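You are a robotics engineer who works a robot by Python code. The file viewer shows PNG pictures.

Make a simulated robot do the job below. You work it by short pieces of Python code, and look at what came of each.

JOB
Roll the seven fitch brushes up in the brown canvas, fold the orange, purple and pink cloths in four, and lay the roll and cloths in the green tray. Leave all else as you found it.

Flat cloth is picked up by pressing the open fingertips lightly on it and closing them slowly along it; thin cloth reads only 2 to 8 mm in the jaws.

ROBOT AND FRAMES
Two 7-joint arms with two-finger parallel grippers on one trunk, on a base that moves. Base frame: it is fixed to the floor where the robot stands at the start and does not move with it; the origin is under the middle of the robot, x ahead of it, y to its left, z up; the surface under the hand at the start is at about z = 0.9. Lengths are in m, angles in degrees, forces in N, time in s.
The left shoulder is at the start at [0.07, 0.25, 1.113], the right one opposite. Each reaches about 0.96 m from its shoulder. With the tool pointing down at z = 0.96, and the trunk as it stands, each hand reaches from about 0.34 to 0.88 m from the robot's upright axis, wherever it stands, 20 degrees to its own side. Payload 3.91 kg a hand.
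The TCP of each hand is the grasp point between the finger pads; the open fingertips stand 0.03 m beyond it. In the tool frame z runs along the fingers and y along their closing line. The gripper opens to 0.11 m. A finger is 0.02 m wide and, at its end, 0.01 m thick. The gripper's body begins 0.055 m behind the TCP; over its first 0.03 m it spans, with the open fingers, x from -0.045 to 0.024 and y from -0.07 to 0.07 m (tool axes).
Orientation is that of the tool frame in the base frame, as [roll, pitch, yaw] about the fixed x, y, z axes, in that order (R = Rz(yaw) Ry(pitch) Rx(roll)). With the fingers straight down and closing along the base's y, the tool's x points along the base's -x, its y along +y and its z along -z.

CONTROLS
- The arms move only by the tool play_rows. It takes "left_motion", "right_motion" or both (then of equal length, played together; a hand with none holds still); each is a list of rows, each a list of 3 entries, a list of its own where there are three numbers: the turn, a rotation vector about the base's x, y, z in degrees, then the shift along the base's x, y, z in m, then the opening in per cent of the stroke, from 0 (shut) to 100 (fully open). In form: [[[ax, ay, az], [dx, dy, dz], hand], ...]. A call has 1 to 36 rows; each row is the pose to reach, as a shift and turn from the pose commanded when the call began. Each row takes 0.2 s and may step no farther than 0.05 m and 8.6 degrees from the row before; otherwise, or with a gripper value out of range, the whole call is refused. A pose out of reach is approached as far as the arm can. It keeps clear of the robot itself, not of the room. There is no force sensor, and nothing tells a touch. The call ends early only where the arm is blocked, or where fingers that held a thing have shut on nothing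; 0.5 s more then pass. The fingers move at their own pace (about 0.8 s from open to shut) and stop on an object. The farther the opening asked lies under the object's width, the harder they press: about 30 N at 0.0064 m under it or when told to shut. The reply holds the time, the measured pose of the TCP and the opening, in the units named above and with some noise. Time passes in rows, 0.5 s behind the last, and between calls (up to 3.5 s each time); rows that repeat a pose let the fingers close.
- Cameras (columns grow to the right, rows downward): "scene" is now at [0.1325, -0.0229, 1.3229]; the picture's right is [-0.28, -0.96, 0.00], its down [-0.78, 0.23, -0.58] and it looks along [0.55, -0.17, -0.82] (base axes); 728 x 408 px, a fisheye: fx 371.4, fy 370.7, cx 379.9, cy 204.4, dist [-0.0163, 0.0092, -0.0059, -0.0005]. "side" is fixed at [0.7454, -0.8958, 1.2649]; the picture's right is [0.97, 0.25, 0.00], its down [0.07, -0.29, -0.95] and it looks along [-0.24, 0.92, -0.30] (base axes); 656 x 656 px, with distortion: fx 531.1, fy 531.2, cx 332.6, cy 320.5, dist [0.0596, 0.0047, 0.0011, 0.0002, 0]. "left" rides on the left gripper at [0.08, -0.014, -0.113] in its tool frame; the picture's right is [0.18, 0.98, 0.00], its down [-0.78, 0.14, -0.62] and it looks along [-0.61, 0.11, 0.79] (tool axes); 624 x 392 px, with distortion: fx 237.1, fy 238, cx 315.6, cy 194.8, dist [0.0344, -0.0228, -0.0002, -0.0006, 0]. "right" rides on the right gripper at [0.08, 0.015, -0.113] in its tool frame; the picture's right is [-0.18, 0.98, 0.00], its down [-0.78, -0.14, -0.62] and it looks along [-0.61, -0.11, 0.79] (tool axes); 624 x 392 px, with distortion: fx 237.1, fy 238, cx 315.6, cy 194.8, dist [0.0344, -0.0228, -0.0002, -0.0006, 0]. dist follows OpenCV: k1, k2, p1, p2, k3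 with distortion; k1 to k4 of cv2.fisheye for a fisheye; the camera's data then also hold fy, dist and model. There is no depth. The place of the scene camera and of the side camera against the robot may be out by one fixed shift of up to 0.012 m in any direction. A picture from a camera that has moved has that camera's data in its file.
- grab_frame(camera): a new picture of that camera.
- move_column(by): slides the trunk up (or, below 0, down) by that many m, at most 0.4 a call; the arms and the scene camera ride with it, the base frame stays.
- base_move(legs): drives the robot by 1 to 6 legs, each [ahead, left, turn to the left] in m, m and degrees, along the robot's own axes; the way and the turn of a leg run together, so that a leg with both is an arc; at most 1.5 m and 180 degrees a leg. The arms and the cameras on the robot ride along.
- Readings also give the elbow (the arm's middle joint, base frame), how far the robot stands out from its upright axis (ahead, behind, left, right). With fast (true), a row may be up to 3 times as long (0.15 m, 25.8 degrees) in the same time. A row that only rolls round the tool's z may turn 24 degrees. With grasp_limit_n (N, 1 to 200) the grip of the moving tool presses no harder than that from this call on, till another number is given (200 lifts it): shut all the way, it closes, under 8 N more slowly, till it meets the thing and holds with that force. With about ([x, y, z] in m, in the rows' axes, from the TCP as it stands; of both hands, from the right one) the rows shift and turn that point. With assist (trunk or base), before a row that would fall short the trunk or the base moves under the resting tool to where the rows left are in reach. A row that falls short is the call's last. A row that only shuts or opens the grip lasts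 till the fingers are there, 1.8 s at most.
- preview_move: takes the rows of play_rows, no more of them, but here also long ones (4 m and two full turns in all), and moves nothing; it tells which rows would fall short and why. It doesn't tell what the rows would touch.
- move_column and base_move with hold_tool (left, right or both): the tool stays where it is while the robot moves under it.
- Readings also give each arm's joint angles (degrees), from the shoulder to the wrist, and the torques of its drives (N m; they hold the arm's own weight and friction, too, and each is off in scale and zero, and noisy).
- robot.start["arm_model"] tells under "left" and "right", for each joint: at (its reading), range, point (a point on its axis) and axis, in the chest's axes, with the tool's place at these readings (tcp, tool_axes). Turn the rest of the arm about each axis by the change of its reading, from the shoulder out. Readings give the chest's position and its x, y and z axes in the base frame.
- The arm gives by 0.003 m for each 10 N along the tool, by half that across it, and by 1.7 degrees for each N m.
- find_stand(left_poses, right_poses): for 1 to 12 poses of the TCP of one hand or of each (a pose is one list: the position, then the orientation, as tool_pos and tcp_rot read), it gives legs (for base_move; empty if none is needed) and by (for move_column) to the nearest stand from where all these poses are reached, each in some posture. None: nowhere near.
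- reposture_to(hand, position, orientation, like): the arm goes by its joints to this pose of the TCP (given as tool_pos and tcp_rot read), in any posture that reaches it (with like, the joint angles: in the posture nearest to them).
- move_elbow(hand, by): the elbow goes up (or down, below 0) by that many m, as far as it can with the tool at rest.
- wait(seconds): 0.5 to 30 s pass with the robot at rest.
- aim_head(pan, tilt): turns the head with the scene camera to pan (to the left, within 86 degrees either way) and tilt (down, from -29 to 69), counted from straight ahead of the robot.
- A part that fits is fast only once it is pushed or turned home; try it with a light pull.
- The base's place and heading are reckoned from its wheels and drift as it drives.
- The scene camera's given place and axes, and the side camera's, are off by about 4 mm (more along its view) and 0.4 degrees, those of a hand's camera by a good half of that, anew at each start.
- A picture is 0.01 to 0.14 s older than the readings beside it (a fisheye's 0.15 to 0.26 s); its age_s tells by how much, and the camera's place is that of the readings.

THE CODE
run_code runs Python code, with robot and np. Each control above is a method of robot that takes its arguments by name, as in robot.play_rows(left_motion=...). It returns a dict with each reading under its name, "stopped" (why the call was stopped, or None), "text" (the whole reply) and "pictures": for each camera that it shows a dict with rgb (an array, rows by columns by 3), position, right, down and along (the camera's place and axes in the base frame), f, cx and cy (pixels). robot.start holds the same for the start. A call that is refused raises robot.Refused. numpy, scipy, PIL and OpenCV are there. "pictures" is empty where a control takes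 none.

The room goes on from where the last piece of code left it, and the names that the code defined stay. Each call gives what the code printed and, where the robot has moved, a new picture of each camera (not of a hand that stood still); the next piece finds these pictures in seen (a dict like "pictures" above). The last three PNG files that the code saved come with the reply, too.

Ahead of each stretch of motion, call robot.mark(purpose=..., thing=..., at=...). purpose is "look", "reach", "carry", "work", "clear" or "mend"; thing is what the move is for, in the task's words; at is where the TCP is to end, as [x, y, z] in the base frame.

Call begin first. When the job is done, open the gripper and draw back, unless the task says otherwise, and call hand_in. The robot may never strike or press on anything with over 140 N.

Request:
begin()

```text
The code runs in /workdir/runs/start0.
time_s: 0.0
left_tool_pos: [0.6481, 0.2071, 1.0615]
left_tcp_rot: [-179.9, -0.2, -179.7]
left_opening: 0.11
left_joint angles: [104.2, 36.7, -90.5, 85.6, -79.2, 98.7, -130.1]
left_joint torques: [25.25, -1.46, 8.1, -0.67, 0.02, 0.1, 0.0]
left_elbow: [0.3932, 0.473, 1.1941]
right_tool_pos: [0.4756, -0.1663, 1.1495]
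right_tcp_rot: [-179.8, 0.0, 179.5]
right_opening: 0.11
right_joint angles: [122.7, 42.1, -93.6, 111.2, -61.0, 98.3, -109.1]
right_joint torques: [16.77, -3.16, 8.53, -3.5, 0.15, -0.07, 0.03]
right_elbow: [0.332, -0.5031, 1.279]
trunk travel left (down, up): [-0.548, 0.392]
robot x, y, heading: [0.0018, 0.0013, 0.1]
stands out: [0.7, 0.29, 0.54, 0.57]
chest position: [0.0044, 0.0001, 1.113]
chest axes: [[1.0, 0.0, -0.0041], [0.0, 1.0, 0.0], [0.0041, 0.0, 1.0]]
head pan, tilt: [-16.5, 54.4]
at 0 s; pictures: scene, right, left, side
```

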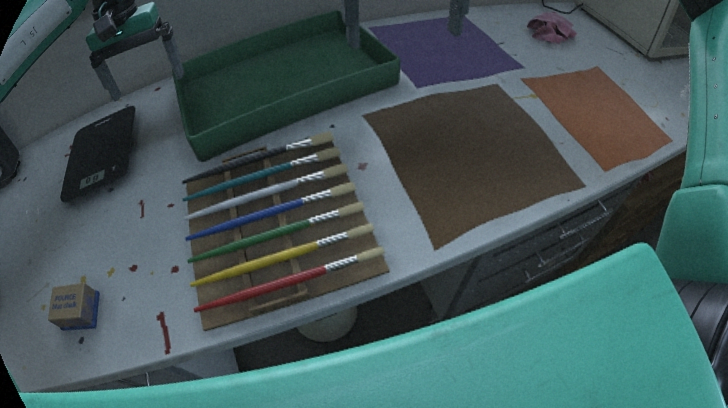

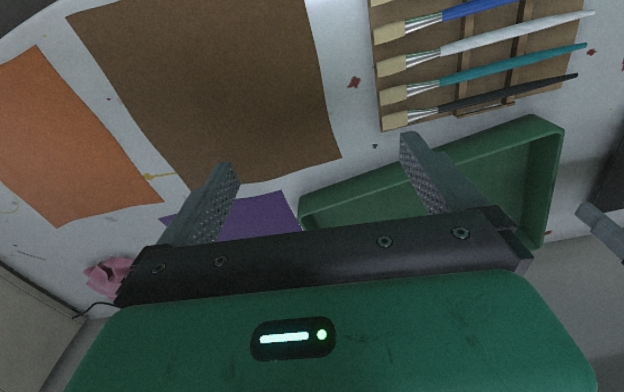

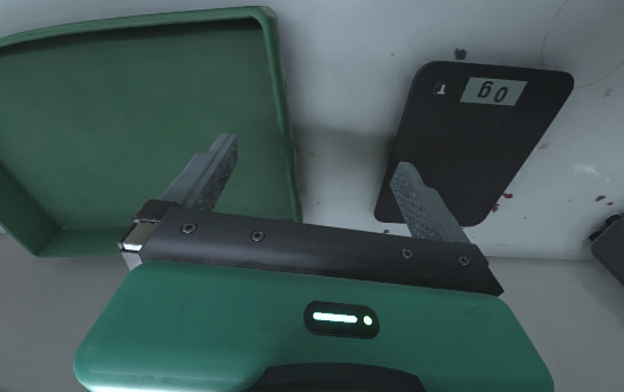

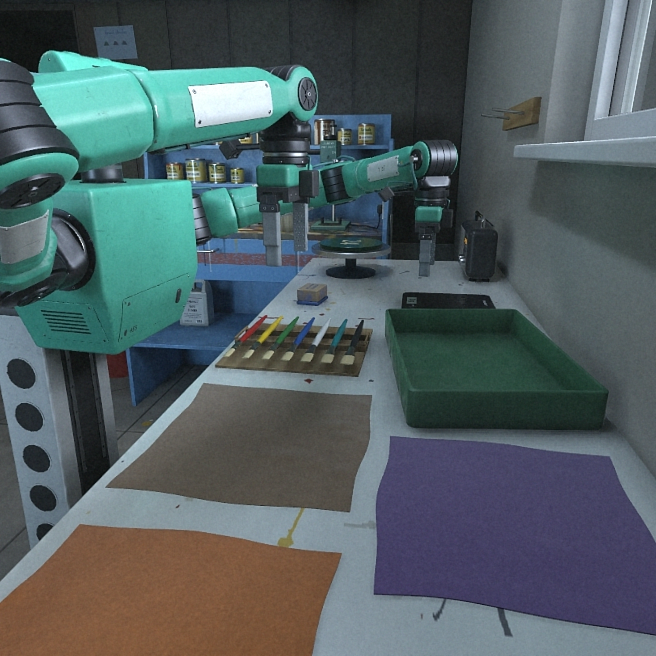

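```python
import cv2, numpy as np, os
from PIL import Image
print(robot.start.keys())
for k,v in robot.start['pictures'].items():
    print(k,{a:(b if a!='rgb' else b.shape) for a,b in v.items()})
print(robot.start['arm_model'])
print(robot.start['text'])
def save(name,img,s=2,crop=None):
    if crop is not None:
        x0,y0,x1,y1=crop; img=img[y0:y1,x0:x1]
    img=cv2.resize(img,None,fx=s,fy=s,interpolation=cv2.INTER_CUBIC)
    Image.fromarray(img).save(name)
P0=robot.start['pictures']
def bright(img,g=0.7):
    return (255*(img/255.)**g).astype(np.uint8)
save('a.png',bright(P0['scene']['rgb']),2.5)
save('b.png',bright(P0['side']['rgb']),2)
save('c.png',bright(P0['right']['rgb']),2.5)
```

```text
dict_keys(['stopped', 'text', 'time_s', 'left_tool_pos', 'left_tcp_rot', 'left_opening', 'left_joint angles', 'left_joint torques', 'left_elbow', 'right_tool_pos', 'right_tcp_rot', 'right_opening', 'right_joint angles', 'right_joint torques', 'right_elbow', 'trunk travel left (down, up)', 'robot x, y, heading', 'stands out', 'chest position', 'chest axes', 'head pan, tilt', 'pictures', 'arm_model'])
scene {'position': array([ 0.1325, -0.0229,  1.3229]), 'right': array([-0.2846, -0.9587,  0.0012]), 'down': array([-0.7819,  0.2314, -0.5788]), 'along': array([ 0.5546, -0.1656, -0.8155]), 'f': 371.4, 'cx': 379.9, 'cy': 204.4, 'fy': 370.7, 'dist': array([-0.0163,  0.0092, -0.0059, -0.0005]), 'model': 'fisheye', 'age_s': 0.216, 'rgb': (408, 728, 3)}
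right {'position': array([ 0.3958, -0.1512,  1.2631]), 'right': array([ 0.1871,  0.9824, -0.0048]), 'down': array([ 0.775 , -0.1446,  0.6152]), 'along': array([ 0.6037, -0.1188, -0.7883]), 'f': 237.1, 'cx': 315.6, 'cy': 194.8, 'fy': 238.0, 'dist': array([ 0.0344, -0.0228, -0.0002, -0.0006,  0.    ]), 'model': 'radial', 'age_s': 0.018, 'rgb': (392, 624, 3)}
left {'position': array([0.5677, 0.1931, 1.1747]), 'right': array([-0.1816,  0.9834, -0.0014]), 'down': array([0.7778, 0.1446, 0.6116]), 'along': array([ 0.6017,  0.11  , -0.7911]), 'f': 237.1, 'cx': 315.6, 'cy': 194.8, 'fy': 238.0, 'dist': array([ 0.0344, -0.0228, -0.0002, -0.0006,  0.    ]), 'model': 'radial', 'age_s': 0.037, 'rgb': (392, 624, 3)}
side {'position': array([ 0.7454, -0.8958,  1.2649]), 'right': array([0.9688, 0.2477, 0.    ]), 'down': array([ 0.074 , -0.2894, -0.9543]), 'along': array([-0.2364,  0.9246, -0.2987]), 'f': 531.1, 'cx': 332.6, 'cy': 320.5, 'fy': 531.2, 'dist': array([0.0596, 0.0047, 0.0011, 0.0002, 0.    ]), 'model': 'radial', 'age_s': 0.033, 'rgb': (656, 656, 3)}
{'left': {'at': [104.16, 36.71, -90.51, 85.59, -79.18, 98.67, -130.08], 'range': [[-66.0, 170.0], [-23.0, 147.0], [-147.0, 147.0], [2.0, 144.0], [-164.0, 164.0], [-115.0, 115.0], [-172.0, 172.0]], 'point': [[0.0655, 0.1744, 0.0006], [0.0655, 0.25, 0.0006], [0.1587, 0.3217, 0.0245], [0.3877, 0.4731, 0.0831], [0.478, 0.3971, 0.1052], [0.6388, 0.2075, 0.1442], [0.6391, 0.2074, 0.0892]], 'axis': [[0.0, -1.0, 0.0], [-0.2485, 0.0, 0.9686], [-0.7765, -0.5978, -0.1992], [0.2434, 0.0071, -0.9699], [-0.6392, 0.7532, -0.1549], [0.7622, 0.6473, 0.0024], [-0.0046, 0.0017, 1.0]], 'slides': [False, False, False, False, False, False, False], 'tcp': [0.6397, 0.2072, -0.0458], 'tool_axes': [[-1.0, -0.0046, -0.0046], [-0.0046, 1.0, -0.0017], [0.0046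, -0.0017, -1.0]]}, 'right': {'at': [122.65, 42.13, -93.59, 111.22, -60.97, 98.35, -109.13], 'range': [[-66.0, 170.0], [-23.0, 147.0], [-147.0, 147.0], [2.0, 144.0], [-164.0, 164.0], [-115.0, 115.0], [-172.0, 172.0]], 'point': [[0.0655, -0.1744, 0.0006], [0.0655, -0.25, 0.0006], [0.1402, -0.3305, 0.0489], [0.3265, -0.5035, 0.1679], [0.3816, -0.4002, 0.1947], [0.4647, -0.1655, 0.231], [0.4651, -0.1657, 0.176]], 'axis': [[0.0, -1.0, 0.0], [0.5429, 0.0, -0.8398], [0.6228, -0.6708, 0.4027], [-0.5066, 0.0464, 0.8609], [0.3304, 0.9328, 0.1441], [-0.9422, 0.335, -0.0088], [0.008, -0.004, -1.0]], 'slides': [False, False, False, False, False, False, False], 'tcp': [0.4662, -0.1663, 0.041], 'tool_axes': [[-0.9999, 0.0079, -0.008], [0.0079, 1.0, -0.0039], [0.008, -0.004, -1.0]]}}
time_s: 0.0
left_tool_pos: [0.6481, 0.2071, 1.0615]
left_tcp_rot: [-179.9, -0.2, -179.7]
left_opening: 0.11
left_joint angles: [104.2, 36.7, -90.5, 85.6, -79.2, 98.7, -130.1]
left_joint torques: [25.25, -1.46, 8.1, -0.67, 0.02, 0.1, 0.0]
left_elbow: [0.3932, 0.473, 1.1941]
right_tool_pos: [0.4756, -0.1663, 1.1495]
right_tcp_rot: [-179.8, 0.0, 179.5]
right_opening: 0.11
right_joint angles: [122.7, 42.1, -93.6, 111.2, -61.0, 98.3, -109.1]
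right_joint torques: [16.77, -3.16, 8.53, -3.5, 0.15, -0.07, 0.03]
right_elbow: [0.332, -0.5031, 1.279]
trunk travel left (down, up): [-0.548, 0.392]
robot x, y, heading: [0.0018, 0.0013, 0.1]
stands out: [0.7, 0.29, 0.54, 0.57]
chest position: [0.0044, 0.0001, 1.113]
chest axes: [[1.0, 0.0, -0.0041], [0.0, 1.0, 0.0], [0.0041, 0.0, 1.0]]
head pan, tilt: [-16.5, 54.4]
at 0 s; pictures: a.png, b.png, c.png
```

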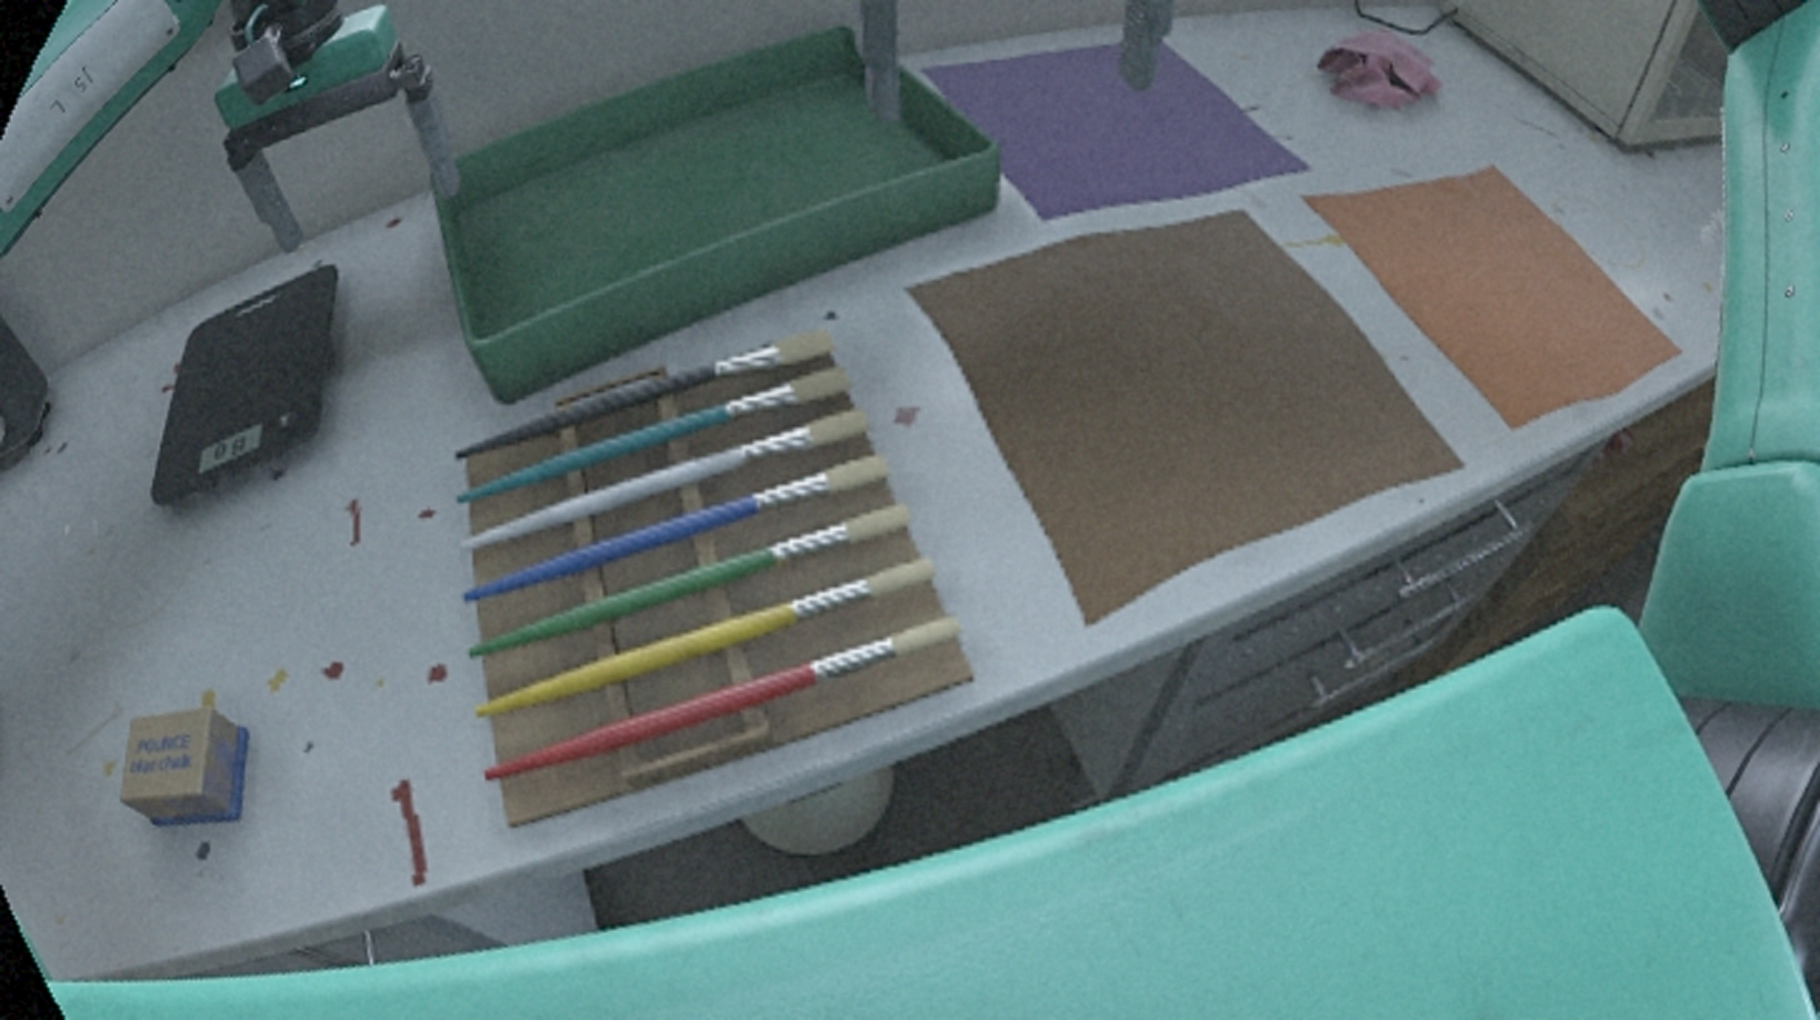

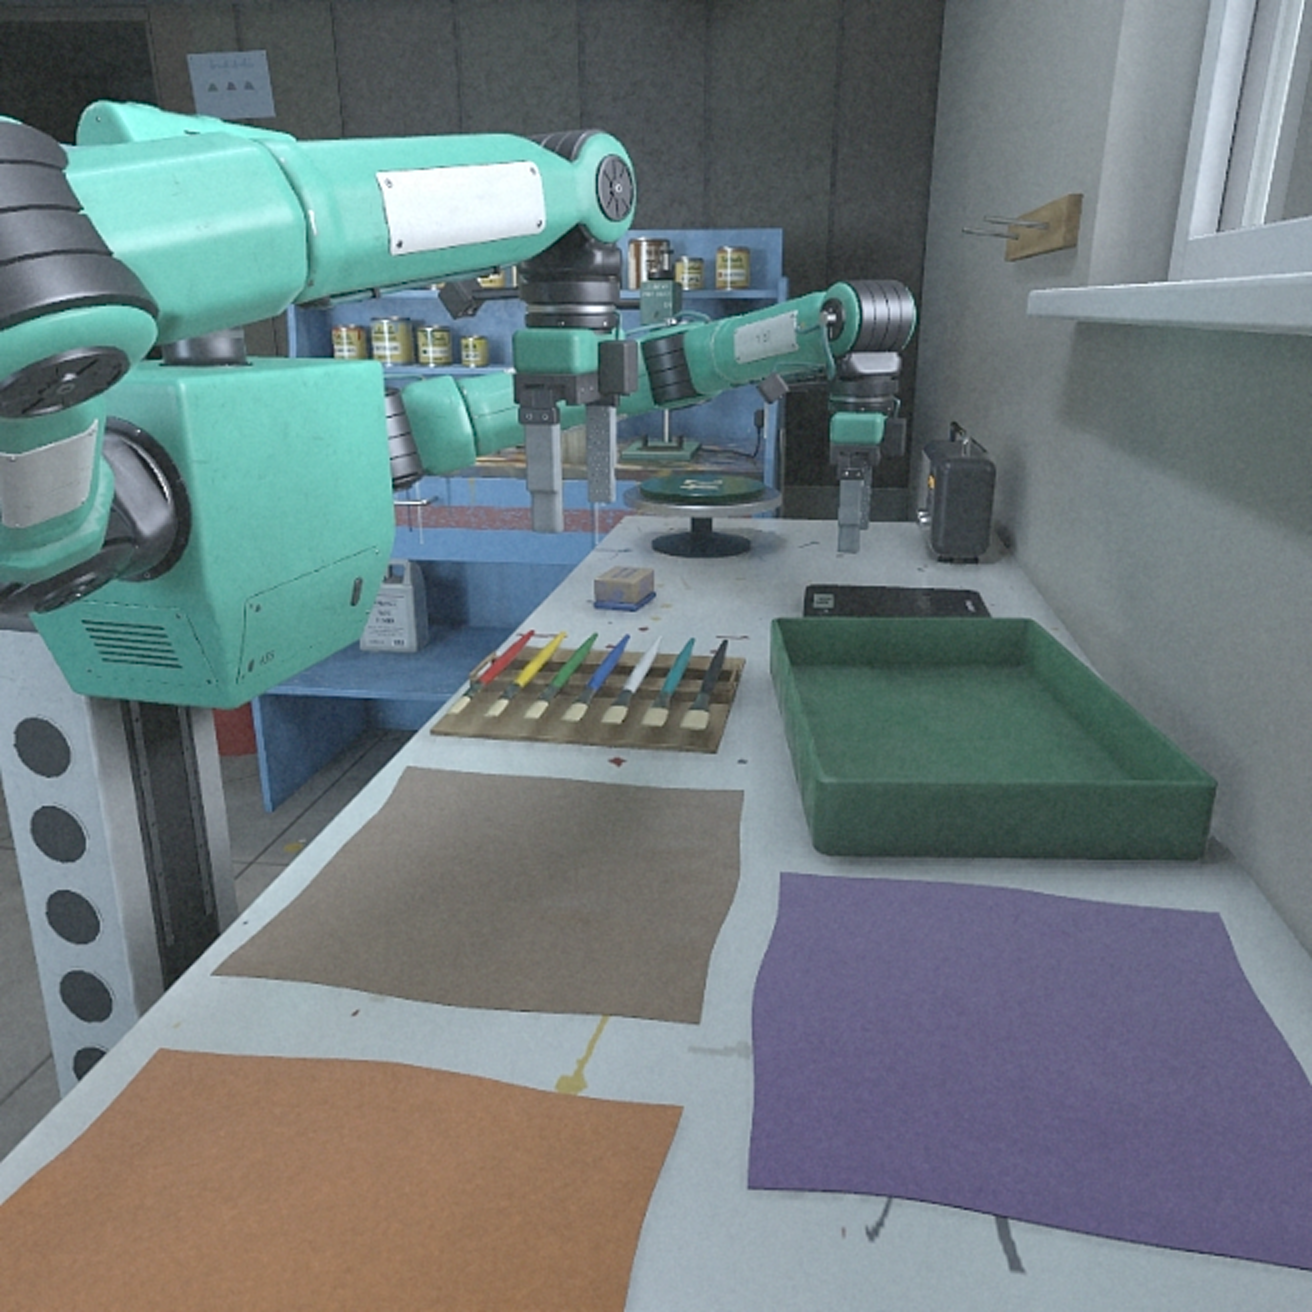

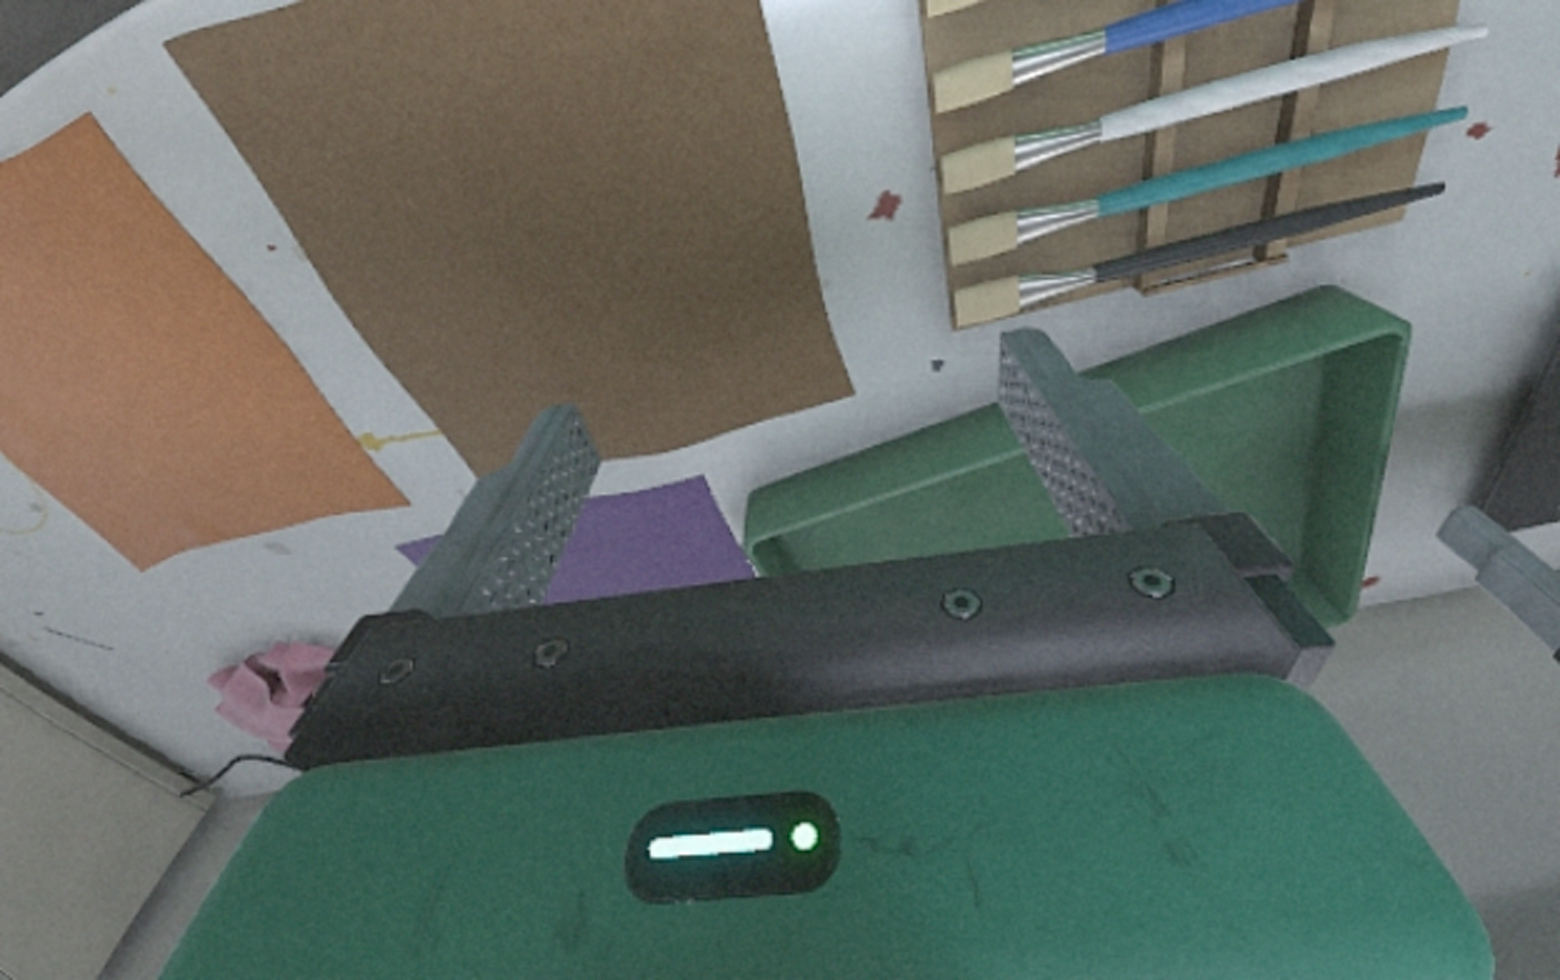

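```python
def camR(c): return np.stack([c['right'],c['down'],c['along']])
def proj(c,P):
    P=np.asarray(P,float); sh=P.shape[:-1]
    q=(P.reshape(-1,3)-c['position'])@camR(c).T
    d=c['dist']; f=c['f']; fy=c.get('fy',f)
    if c.get('model')=='fisheye':
        r=np.hypot(q[:,0],q[:,1]); th=np.arctan2(r,q[:,2])
        td=th*(1+d[0]*th**2+d[1]*th**4+d[2]*th**6+d[3]*th**8)
        s=td/np.maximum(r,1e-9); x=q[:,0]*s; y=q[:,1]*s
        bad=th>1.35
    else:
        z=np.maximum(q[:,2],1e-6); a=q[:,0]/z; b=q[:,1]/z; r2=a*a+b*b
        k=1+d[0]*r2+d[1]*r2**2+d[4]*r2**3
        x=a*k+2*d[2]*a*b+d[3]*(r2+2*a*a); y=b*k+d[2]*(r2+2*b*b)+2*d[3]*a*b
        bad=(q[:,2]<0.01)|(r2>3.2)
    uv=np.stack([x*f+c['cx'],y*fy+c['cy']],-1); uv[bad]=-1000
    return uv.reshape(sh+(2,))
def ray(c,uv):
    K=np.array([[c['f'],0,c['cx']],[0,c.get('fy',c['f']),c['cy']],[0,0,1.]])
    p=np.array(uv,float).reshape(1,1,2)
    if c.get('model')=='fisheye':
        x=(uv[0]-c['cx'])/c['f']; y=(uv[1]-c['cy'])/c['fy']; td=np.hypot(x,y); th=td; d=c['dist']
        for _ in range(30): th=td/(1+d[0]*th**2+d[1]*th**4+d[2]*th**6+d[3]*th**8)
        v=np.array([np.sin(th)*x/td,np.sin(th)*y/td,np.cos(th)])
    else:
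        n=cv2.undistortPointsIter(p,K,np.array(c['dist'],float),None,None,(cv2.TERM_CRITERIA_COUNT,100,1e-9)).ravel(); v=np.array([n[0],n[1],1.])
    v=camR(c).T@v; return v/np.linalg.norm(v)
def onz(c,uv,z):
    r=ray(c,uv); return c['position']+r*(z-c['position'][2])/r[2]
def tri(obs):
    A=np.zeros((3,3)); b=np.zeros(3)
    for c,uv in obs:
        r=ray(c,uv); M=np.eye(3)-np.outer(r,r); A+=M; b+=M@c['position']
    p=np.linalg.solve(A,b)
    return p,[round(float(np.linalg.norm(np.cross(p-c['position'],ray(c,uv)))),4) for c,uv in obs]
def top(c,z,xr=(0.2,0.95),yr=(-0.85,0.35),res=0.001,grid=0.05,g=0.7,name=None):
    xs=np.arange(xr[1],xr[0],-res); ys=np.arange(yr[1],yr[0],-res)
    X,Y=np.meshgrid(xs,ys,indexing='ij')
    uv=proj(c,np.stack([X,Y,np.full_like(X,z)],-1)).astype(np.float32)
    im=cv2.remap(bright(c['rgb'],g),uv[...,0],uv[...,1],cv2.INTER_CUBIC)
    if grid:
        ov=im.copy()
        for x in np.arange(np.ceil(xr[0]/grid)*grid,xr[1],grid):
            r=int(round((xr[1]-x)/res)); cv2.line(ov,(0,r),(im.shape[1],r),(255,255,0),1)
        for y in np.arange(np.ceil(yr[0]/grid)*grid,yr[1],grid):
            r=int(round((yr[1]-y)/res)); cv2.line(ov,(r,0),(r,im.shape[0]),(255,255,0),1)
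        im=cv2.addWeighted(im,0.75,ov,0.25,0)
        for x in np.arange(np.ceil(xr[0]/grid)*grid,xr[1],grid):
            r=int(round((xr[1]-x)/res)); cv2.putText(im,'%.2f'%x,(2,r-2),0,0.4,(255,0,0),1)
        for y in np.arange(np.ceil(yr[0]/grid)*grid,yr[1],grid):
            r=int(round((yr[1]-y)/res)); cv2.putText(im,'%.2f'%y,(r-16,12),0,0.38,(255,0,0),1)
    if name: Image.fromarray(im).save(name)
    return im
np.set_printoptions(precision=4,suppress=True,linewidth=150)
S,SD,RC,LC=P0['scene'],P0['side'],P0['right'],P0['left']
def px(u,v,s): return ((u+.5)/s-.5,(v+.5)/s-.5)
pts={'canvas FL':[(S,px(906,289,2.5)),(SD,px(744,791,2)),(RC,px(855,394,2.5))],
'canvas NL':[(S,px(1088,624,2.5)),(SD,px(406,767,2))],
'canvas NR':[(S,px(1464,465,2.5)),(SD,px(212,974,2)),(RC,px(164,44,2.5))],
'canvas FR':[(S,px(1245,210,2.5)),(SD,px(699,1024,2))],
'orange FL':[(S,px(1303,197,2.5)),(SD,px(683,1107,2)),(RC,px(411,505,2.5))],
'orange NL':[(S,px(1512,429,2.5)),(SD,px(160,1049,2)),(RC,px(90,113,2.5))],
'purple NL':[(S,px(1043,219,2.5)),(SD,px(780,872,2)),(RC,px(705,476,2.5))],
'purple NR':[(S,px(1310,168,2.5)),(SD,px(749,1188,2)),(RC,px(396,547,2.5))],
'purple FL':[(S,px(922,70,2.5)),(SD,px(1219,913,2))],
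'red spot':[(S,px(906,415,2.5)),(SD,px(617,762,2)),(RC,px(885,206,2.5))],
'dark spot':[(S,px(831,315,2.5)),(SD,px(742,762,2)),(RC,px(937,365,2.5))],
}
for k,o in pts.items(): print(k,*tri(o), [onz(c,uv,0.9)[:2] for c,uv in o])
top(S,0.9,name='a.png',res=0.0008);top(SD,0.9,name='b.png',res=0.0008);top(RC,0.9,name='c.png',res=0.0008)
```

```text
canvas FL [ 0.6108 -0.1388  0.8977] [0.0054, 0.0058, 0.01] [array([ 0.6101, -0.1331]), array([ 0.6149, -0.135 ]), array([ 0.6017, -0.1463])]
canvas NL [ 0.3321 -0.157   0.899 ] [0.0007, 0.0007] [array([ 0.331, -0.157]), array([ 0.3337, -0.1584])]
canvas NR [ 0.3559 -0.4448  0.903 ] [0.0063, 0.0073, 0.013] [array([ 0.3608, -0.4417]), array([ 0.3629, -0.4449]), array([ 0.3446, -0.4582])]
canvas FR [ 0.6416 -0.4217  0.8985] [0.0011, 0.0011] [array([ 0.6384, -0.4203]), array([ 0.6427, -0.4226])]
orange FL [ 0.6431 -0.4902  0.9028] [0.0076, 0.0069, 0.0132] [array([ 0.647 , -0.4844]), array([ 0.6486, -0.4838]), array([ 0.636, -0.503])]
orange NL [ 0.3719 -0.5064  0.9034] [0.0064, 0.0073, 0.0132] [array([ 0.377 , -0.5039]), array([ 0.3786, -0.5062]), array([ 0.3608, -0.5219])]
purple NL [ 0.6581 -0.2598  0.9006] [0.0071, 0.0045, 0.0105] [array([ 0.6615, -0.2535]), array([ 0.6611, -0.2535]), array([ 0.6508, -0.2676])]
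purple NR [ 0.6825 -0.5272  0.902 ] [0.01, 0.0055, 0.0143] [array([ 0.6869, -0.5184]), array([ 0.6873, -0.5233]), array([ 0.6751, -0.5411])]
purple FL [ 0.9326 -0.2316  0.899 ] [0.0013, 0.0013] [array([ 0.9281, -0.231 ]), array([ 0.9332, -0.2312])]
red spot [ 0.4953 -0.1081  0.8982] [0.0051, 0.0063, 0.0108] [array([ 0.4968, -0.1034]), array([ 0.5011, -0.106 ]), array([ 0.4865, -0.1155])]
dark spot [ 0.5994 -0.0825  0.8974] [0.0048, 0.0053, 0.0094] [array([ 0.5993, -0.0779]), array([ 0.6032, -0.0798]), array([ 0.5903, -0.09  ])]
at 0 s; pictures: a.png, b.png, c.png
```

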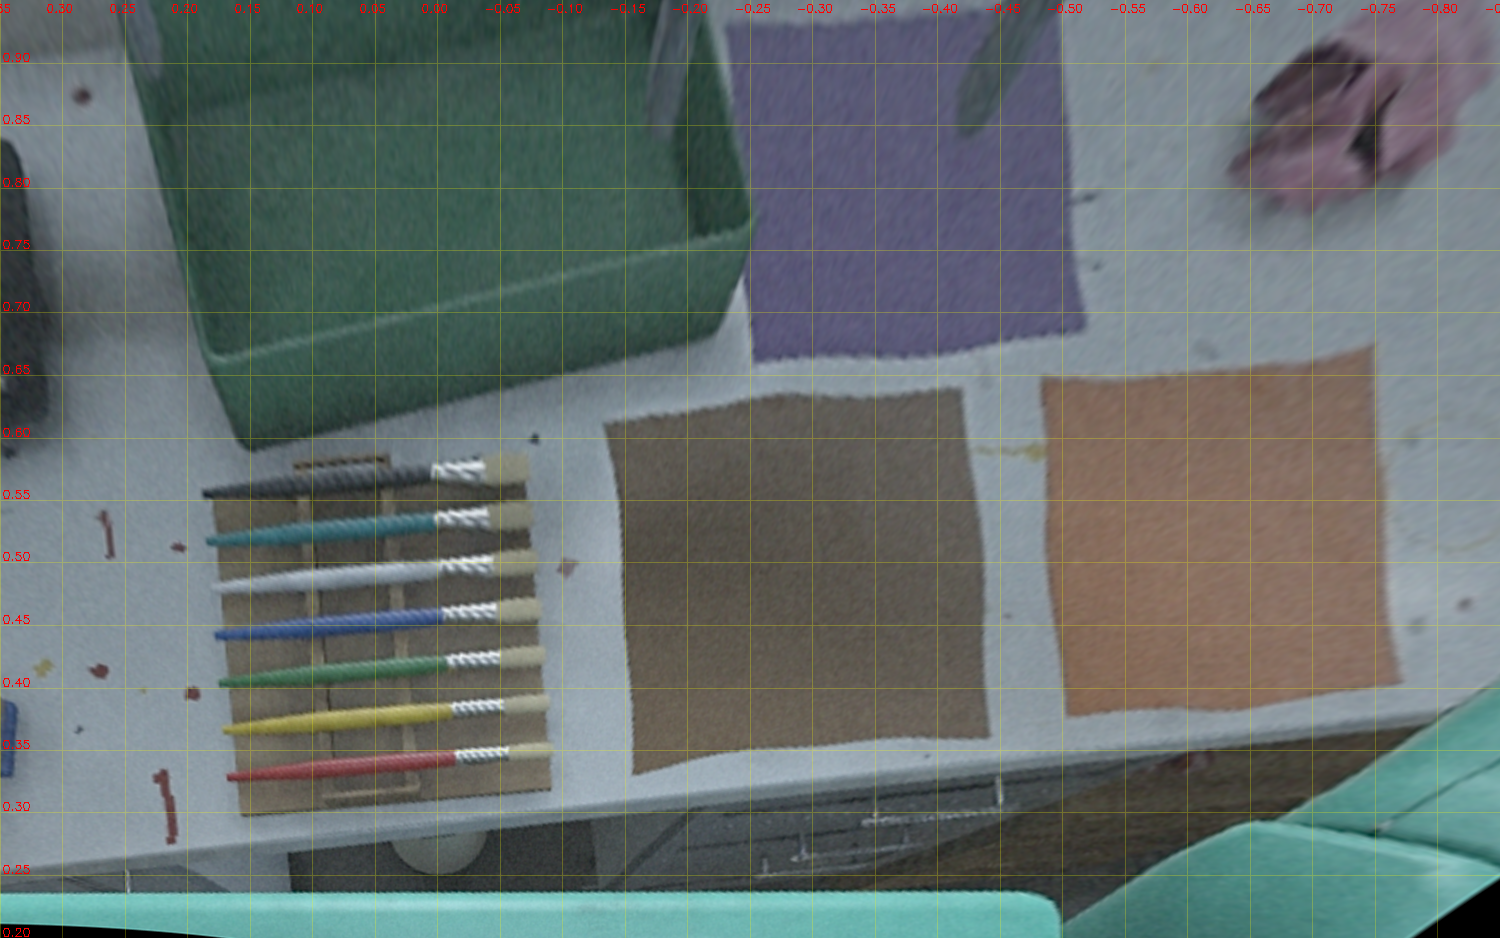

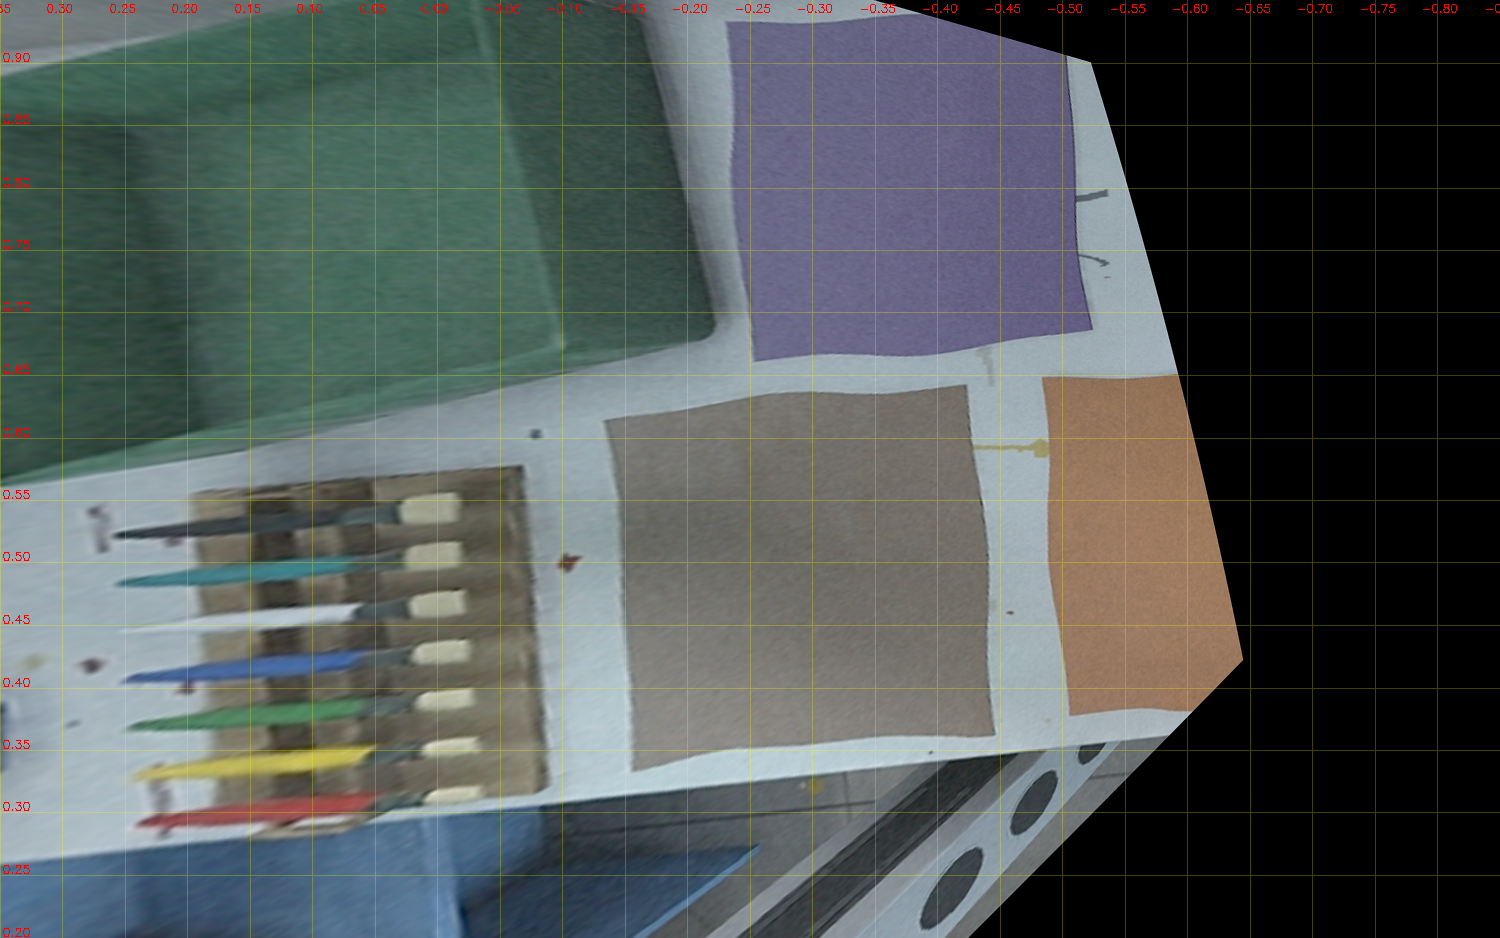

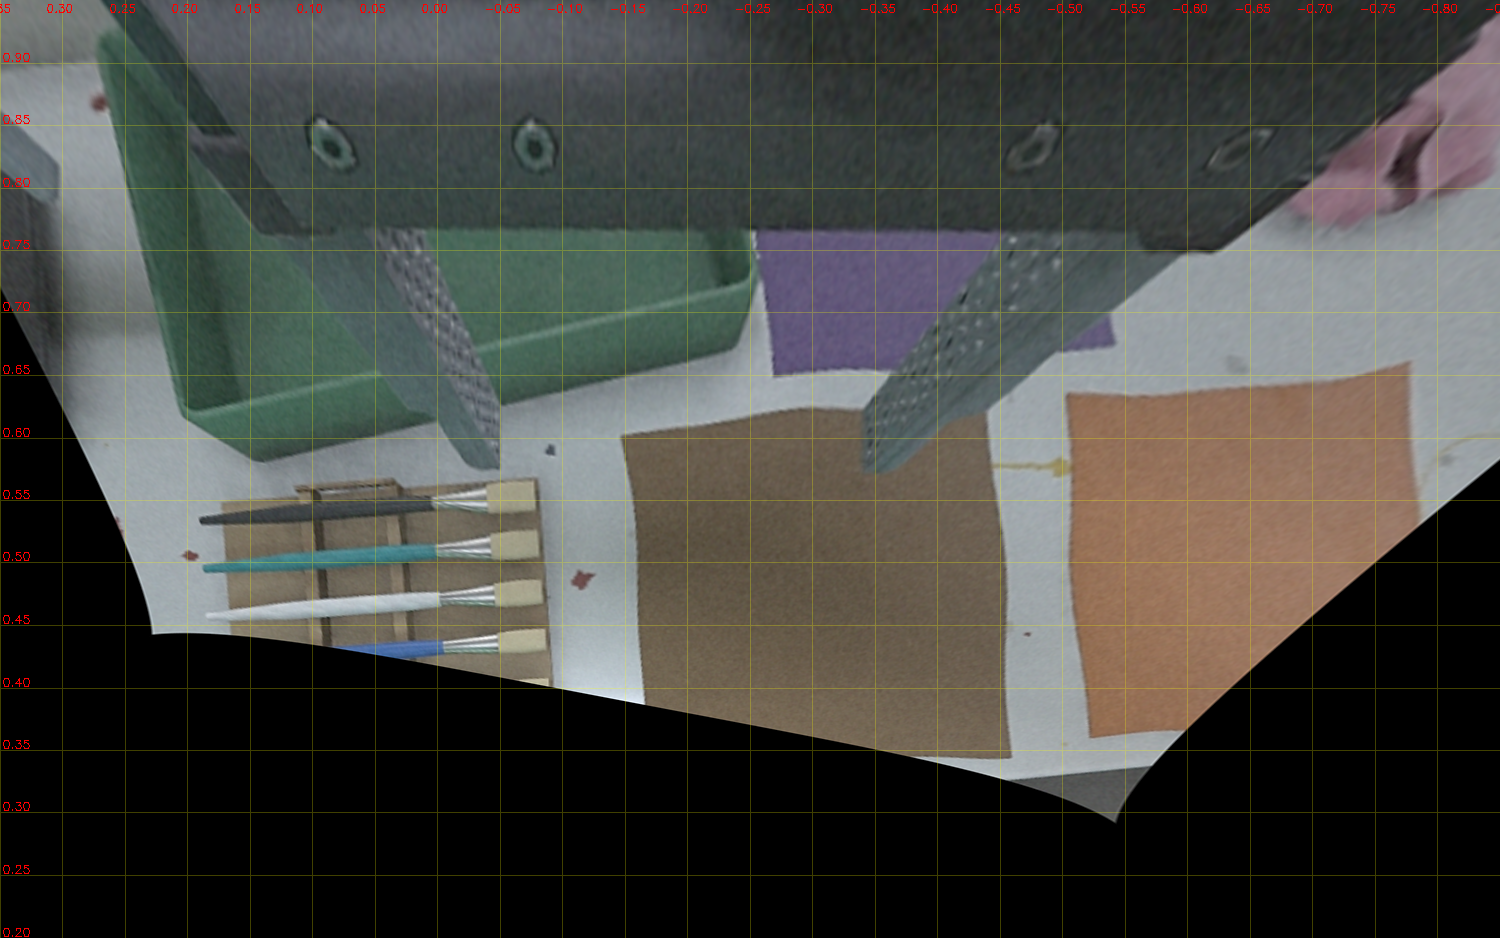

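```python
from scipy.spatial.transform import Rotation as Rot, Slerp
from scipy.optimize import least_squares
AM=robot.start['arm_model']
def fk(h,q,full=False):
    m=AM[h]; R=np.eye(3); t=np.zeros(3); pts=[]
    for i in range(7):
        p=np.array(m['point'][i]); a=np.array(m['axis'][i]); a=a/np.linalg.norm(a)
        pts.append(R@p+t)
        Ri=Rot.from_rotvec(a*np.radians(q[i]-m['at'][i])).as_matrix()
        t=R@(p-Ri@p)+t; R=R@Ri
    T=R@np.array(m['tcp'])+t; A=R@np.array(m['tool_axes']).T
    return (T,A,pts) if full else (T,A)
for h in('left','right'):
    T,A=fk(h,robot.start[h+'_joint angles']); C=np.array(robot.start['chest axes']).T
    print(C@T+robot.start['chest position'],Rot.from_matrix(C@A).as_euler('xyz',degrees=True))
# brushes
tips={'red':((487,775),(532,632)),'yellow':((477,713),(563,634)),'green':((471,654),(595,635)),'blue':((465,598),(627,637)),'white':((462,546),(660,638)),'teal':((458,499),(692,640)),'black':((457,456),(726,641))}
heads={'red':((958,627),(456,712)),'yellow':((932,568),(493,715)),'green':((907,514),(532,717)),'blue':((886,466),(572,720)),'white':((865,420),(613,722)),'teal':((848,378),(654,725)),'black':((831,341),(694,728))}
for k in tips:
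    a=tri([(S,px(*tips[k][0],2.5)),(SD,px(*tips[k][1],2))]); b=tri([(S,px(*heads[k][0],2.5)),(SD,px(*heads[k][1],2))])
    print(k,a,b,np.linalg.norm(a[0]-b[0]),np.degrees(np.arctan2(*(a[0]-b[0])[[0,1]])))
for k,o in {'tray NL top':[(S,px(474,342,2.5)),(SD,px(772,620,2))],'tray NR top':[(S,px(998,146,2.5)),(SD,px(818,783,2))],'tray FR top':[(S,px(848,28,2.5)),(SD,px(1214,784,2))],'tray FL top':[(S,px(432,163,2.5)),(SD,px(1031,619,2))]}.items(): print(k,*tri(o))
save('a.png',bright(SD['rgb']),6,(200,300,400,390))
save('b.png',bright(RC['rgb']),6,(360,0,620,150))
save('c.png',bright(S['rgb']),10,(500,0,620,70))
```

```text
[0.6439 0.2073 1.065 ] [-179.9357    0.0701 -179.7746]
[ 0.471  -0.1659  1.1524] [-179.7993    0.3132  179.5181]
red (array([0.3206, 0.1595, 0.9215]), [0.0024, 0.0024]) (array([ 0.3422, -0.0864,  0.9209]), [0.0041, 0.0041]) 0.24681456205988886 -5.027548202035067
yellow (array([0.3559, 0.1632, 0.9209]), [0.0021, 0.0021]) (array([ 0.3777, -0.0842,  0.9209]), [0.0029, 0.0029]) 0.24837503751641976 -5.052372565334623
green (array([0.3918, 0.1659, 0.9213]), [0.0025, 0.0025]) (array([ 0.4135, -0.0809,  0.9212]), [0.0025, 0.0025]) 0.24771453329961957 -5.038145097341644
blue (array([0.4279, 0.1691, 0.9211]), [0.002, 0.002]) (array([ 0.4493, -0.0781,  0.9204]), [0.0029, 0.0029]) 0.24818377526305127 -4.951668220208576
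white (array([0.4644, 0.1716, 0.9216]), [0.0024, 0.0024]) (array([ 0.4858, -0.0747,  0.9206]), [0.003, 0.003]) 0.24731106348542836 -4.960819463247821
teal (array([0.4998, 0.1752, 0.9214]), [0.0017, 0.0017]) (array([ 0.5221, -0.0726,  0.9204]), [0.0031, 0.0031]) 0.2488381538267742 -5.134327369570135
black (array([0.5362, 0.1783, 0.9215]), [0.0025, 0.0025]) (array([ 0.557 , -0.0695,  0.92  ]), [0.0028, 0.0028]) 0.24865387837176126 -4.813751256731295
tray NL top [0.5908 0.153  0.9584] [0.0003, 0.0003]
tray NR top [ 0.6825 -0.2237  0.9564] [0.002, 0.002]
tray FR top [ 0.9365 -0.1626  0.9557] [0.002, 0.002]
tray FL top [0.8474 0.2184 0.9597] [0.0005, 0.0005]
at 0 s; pictures: a.png, b.png, c.png
```

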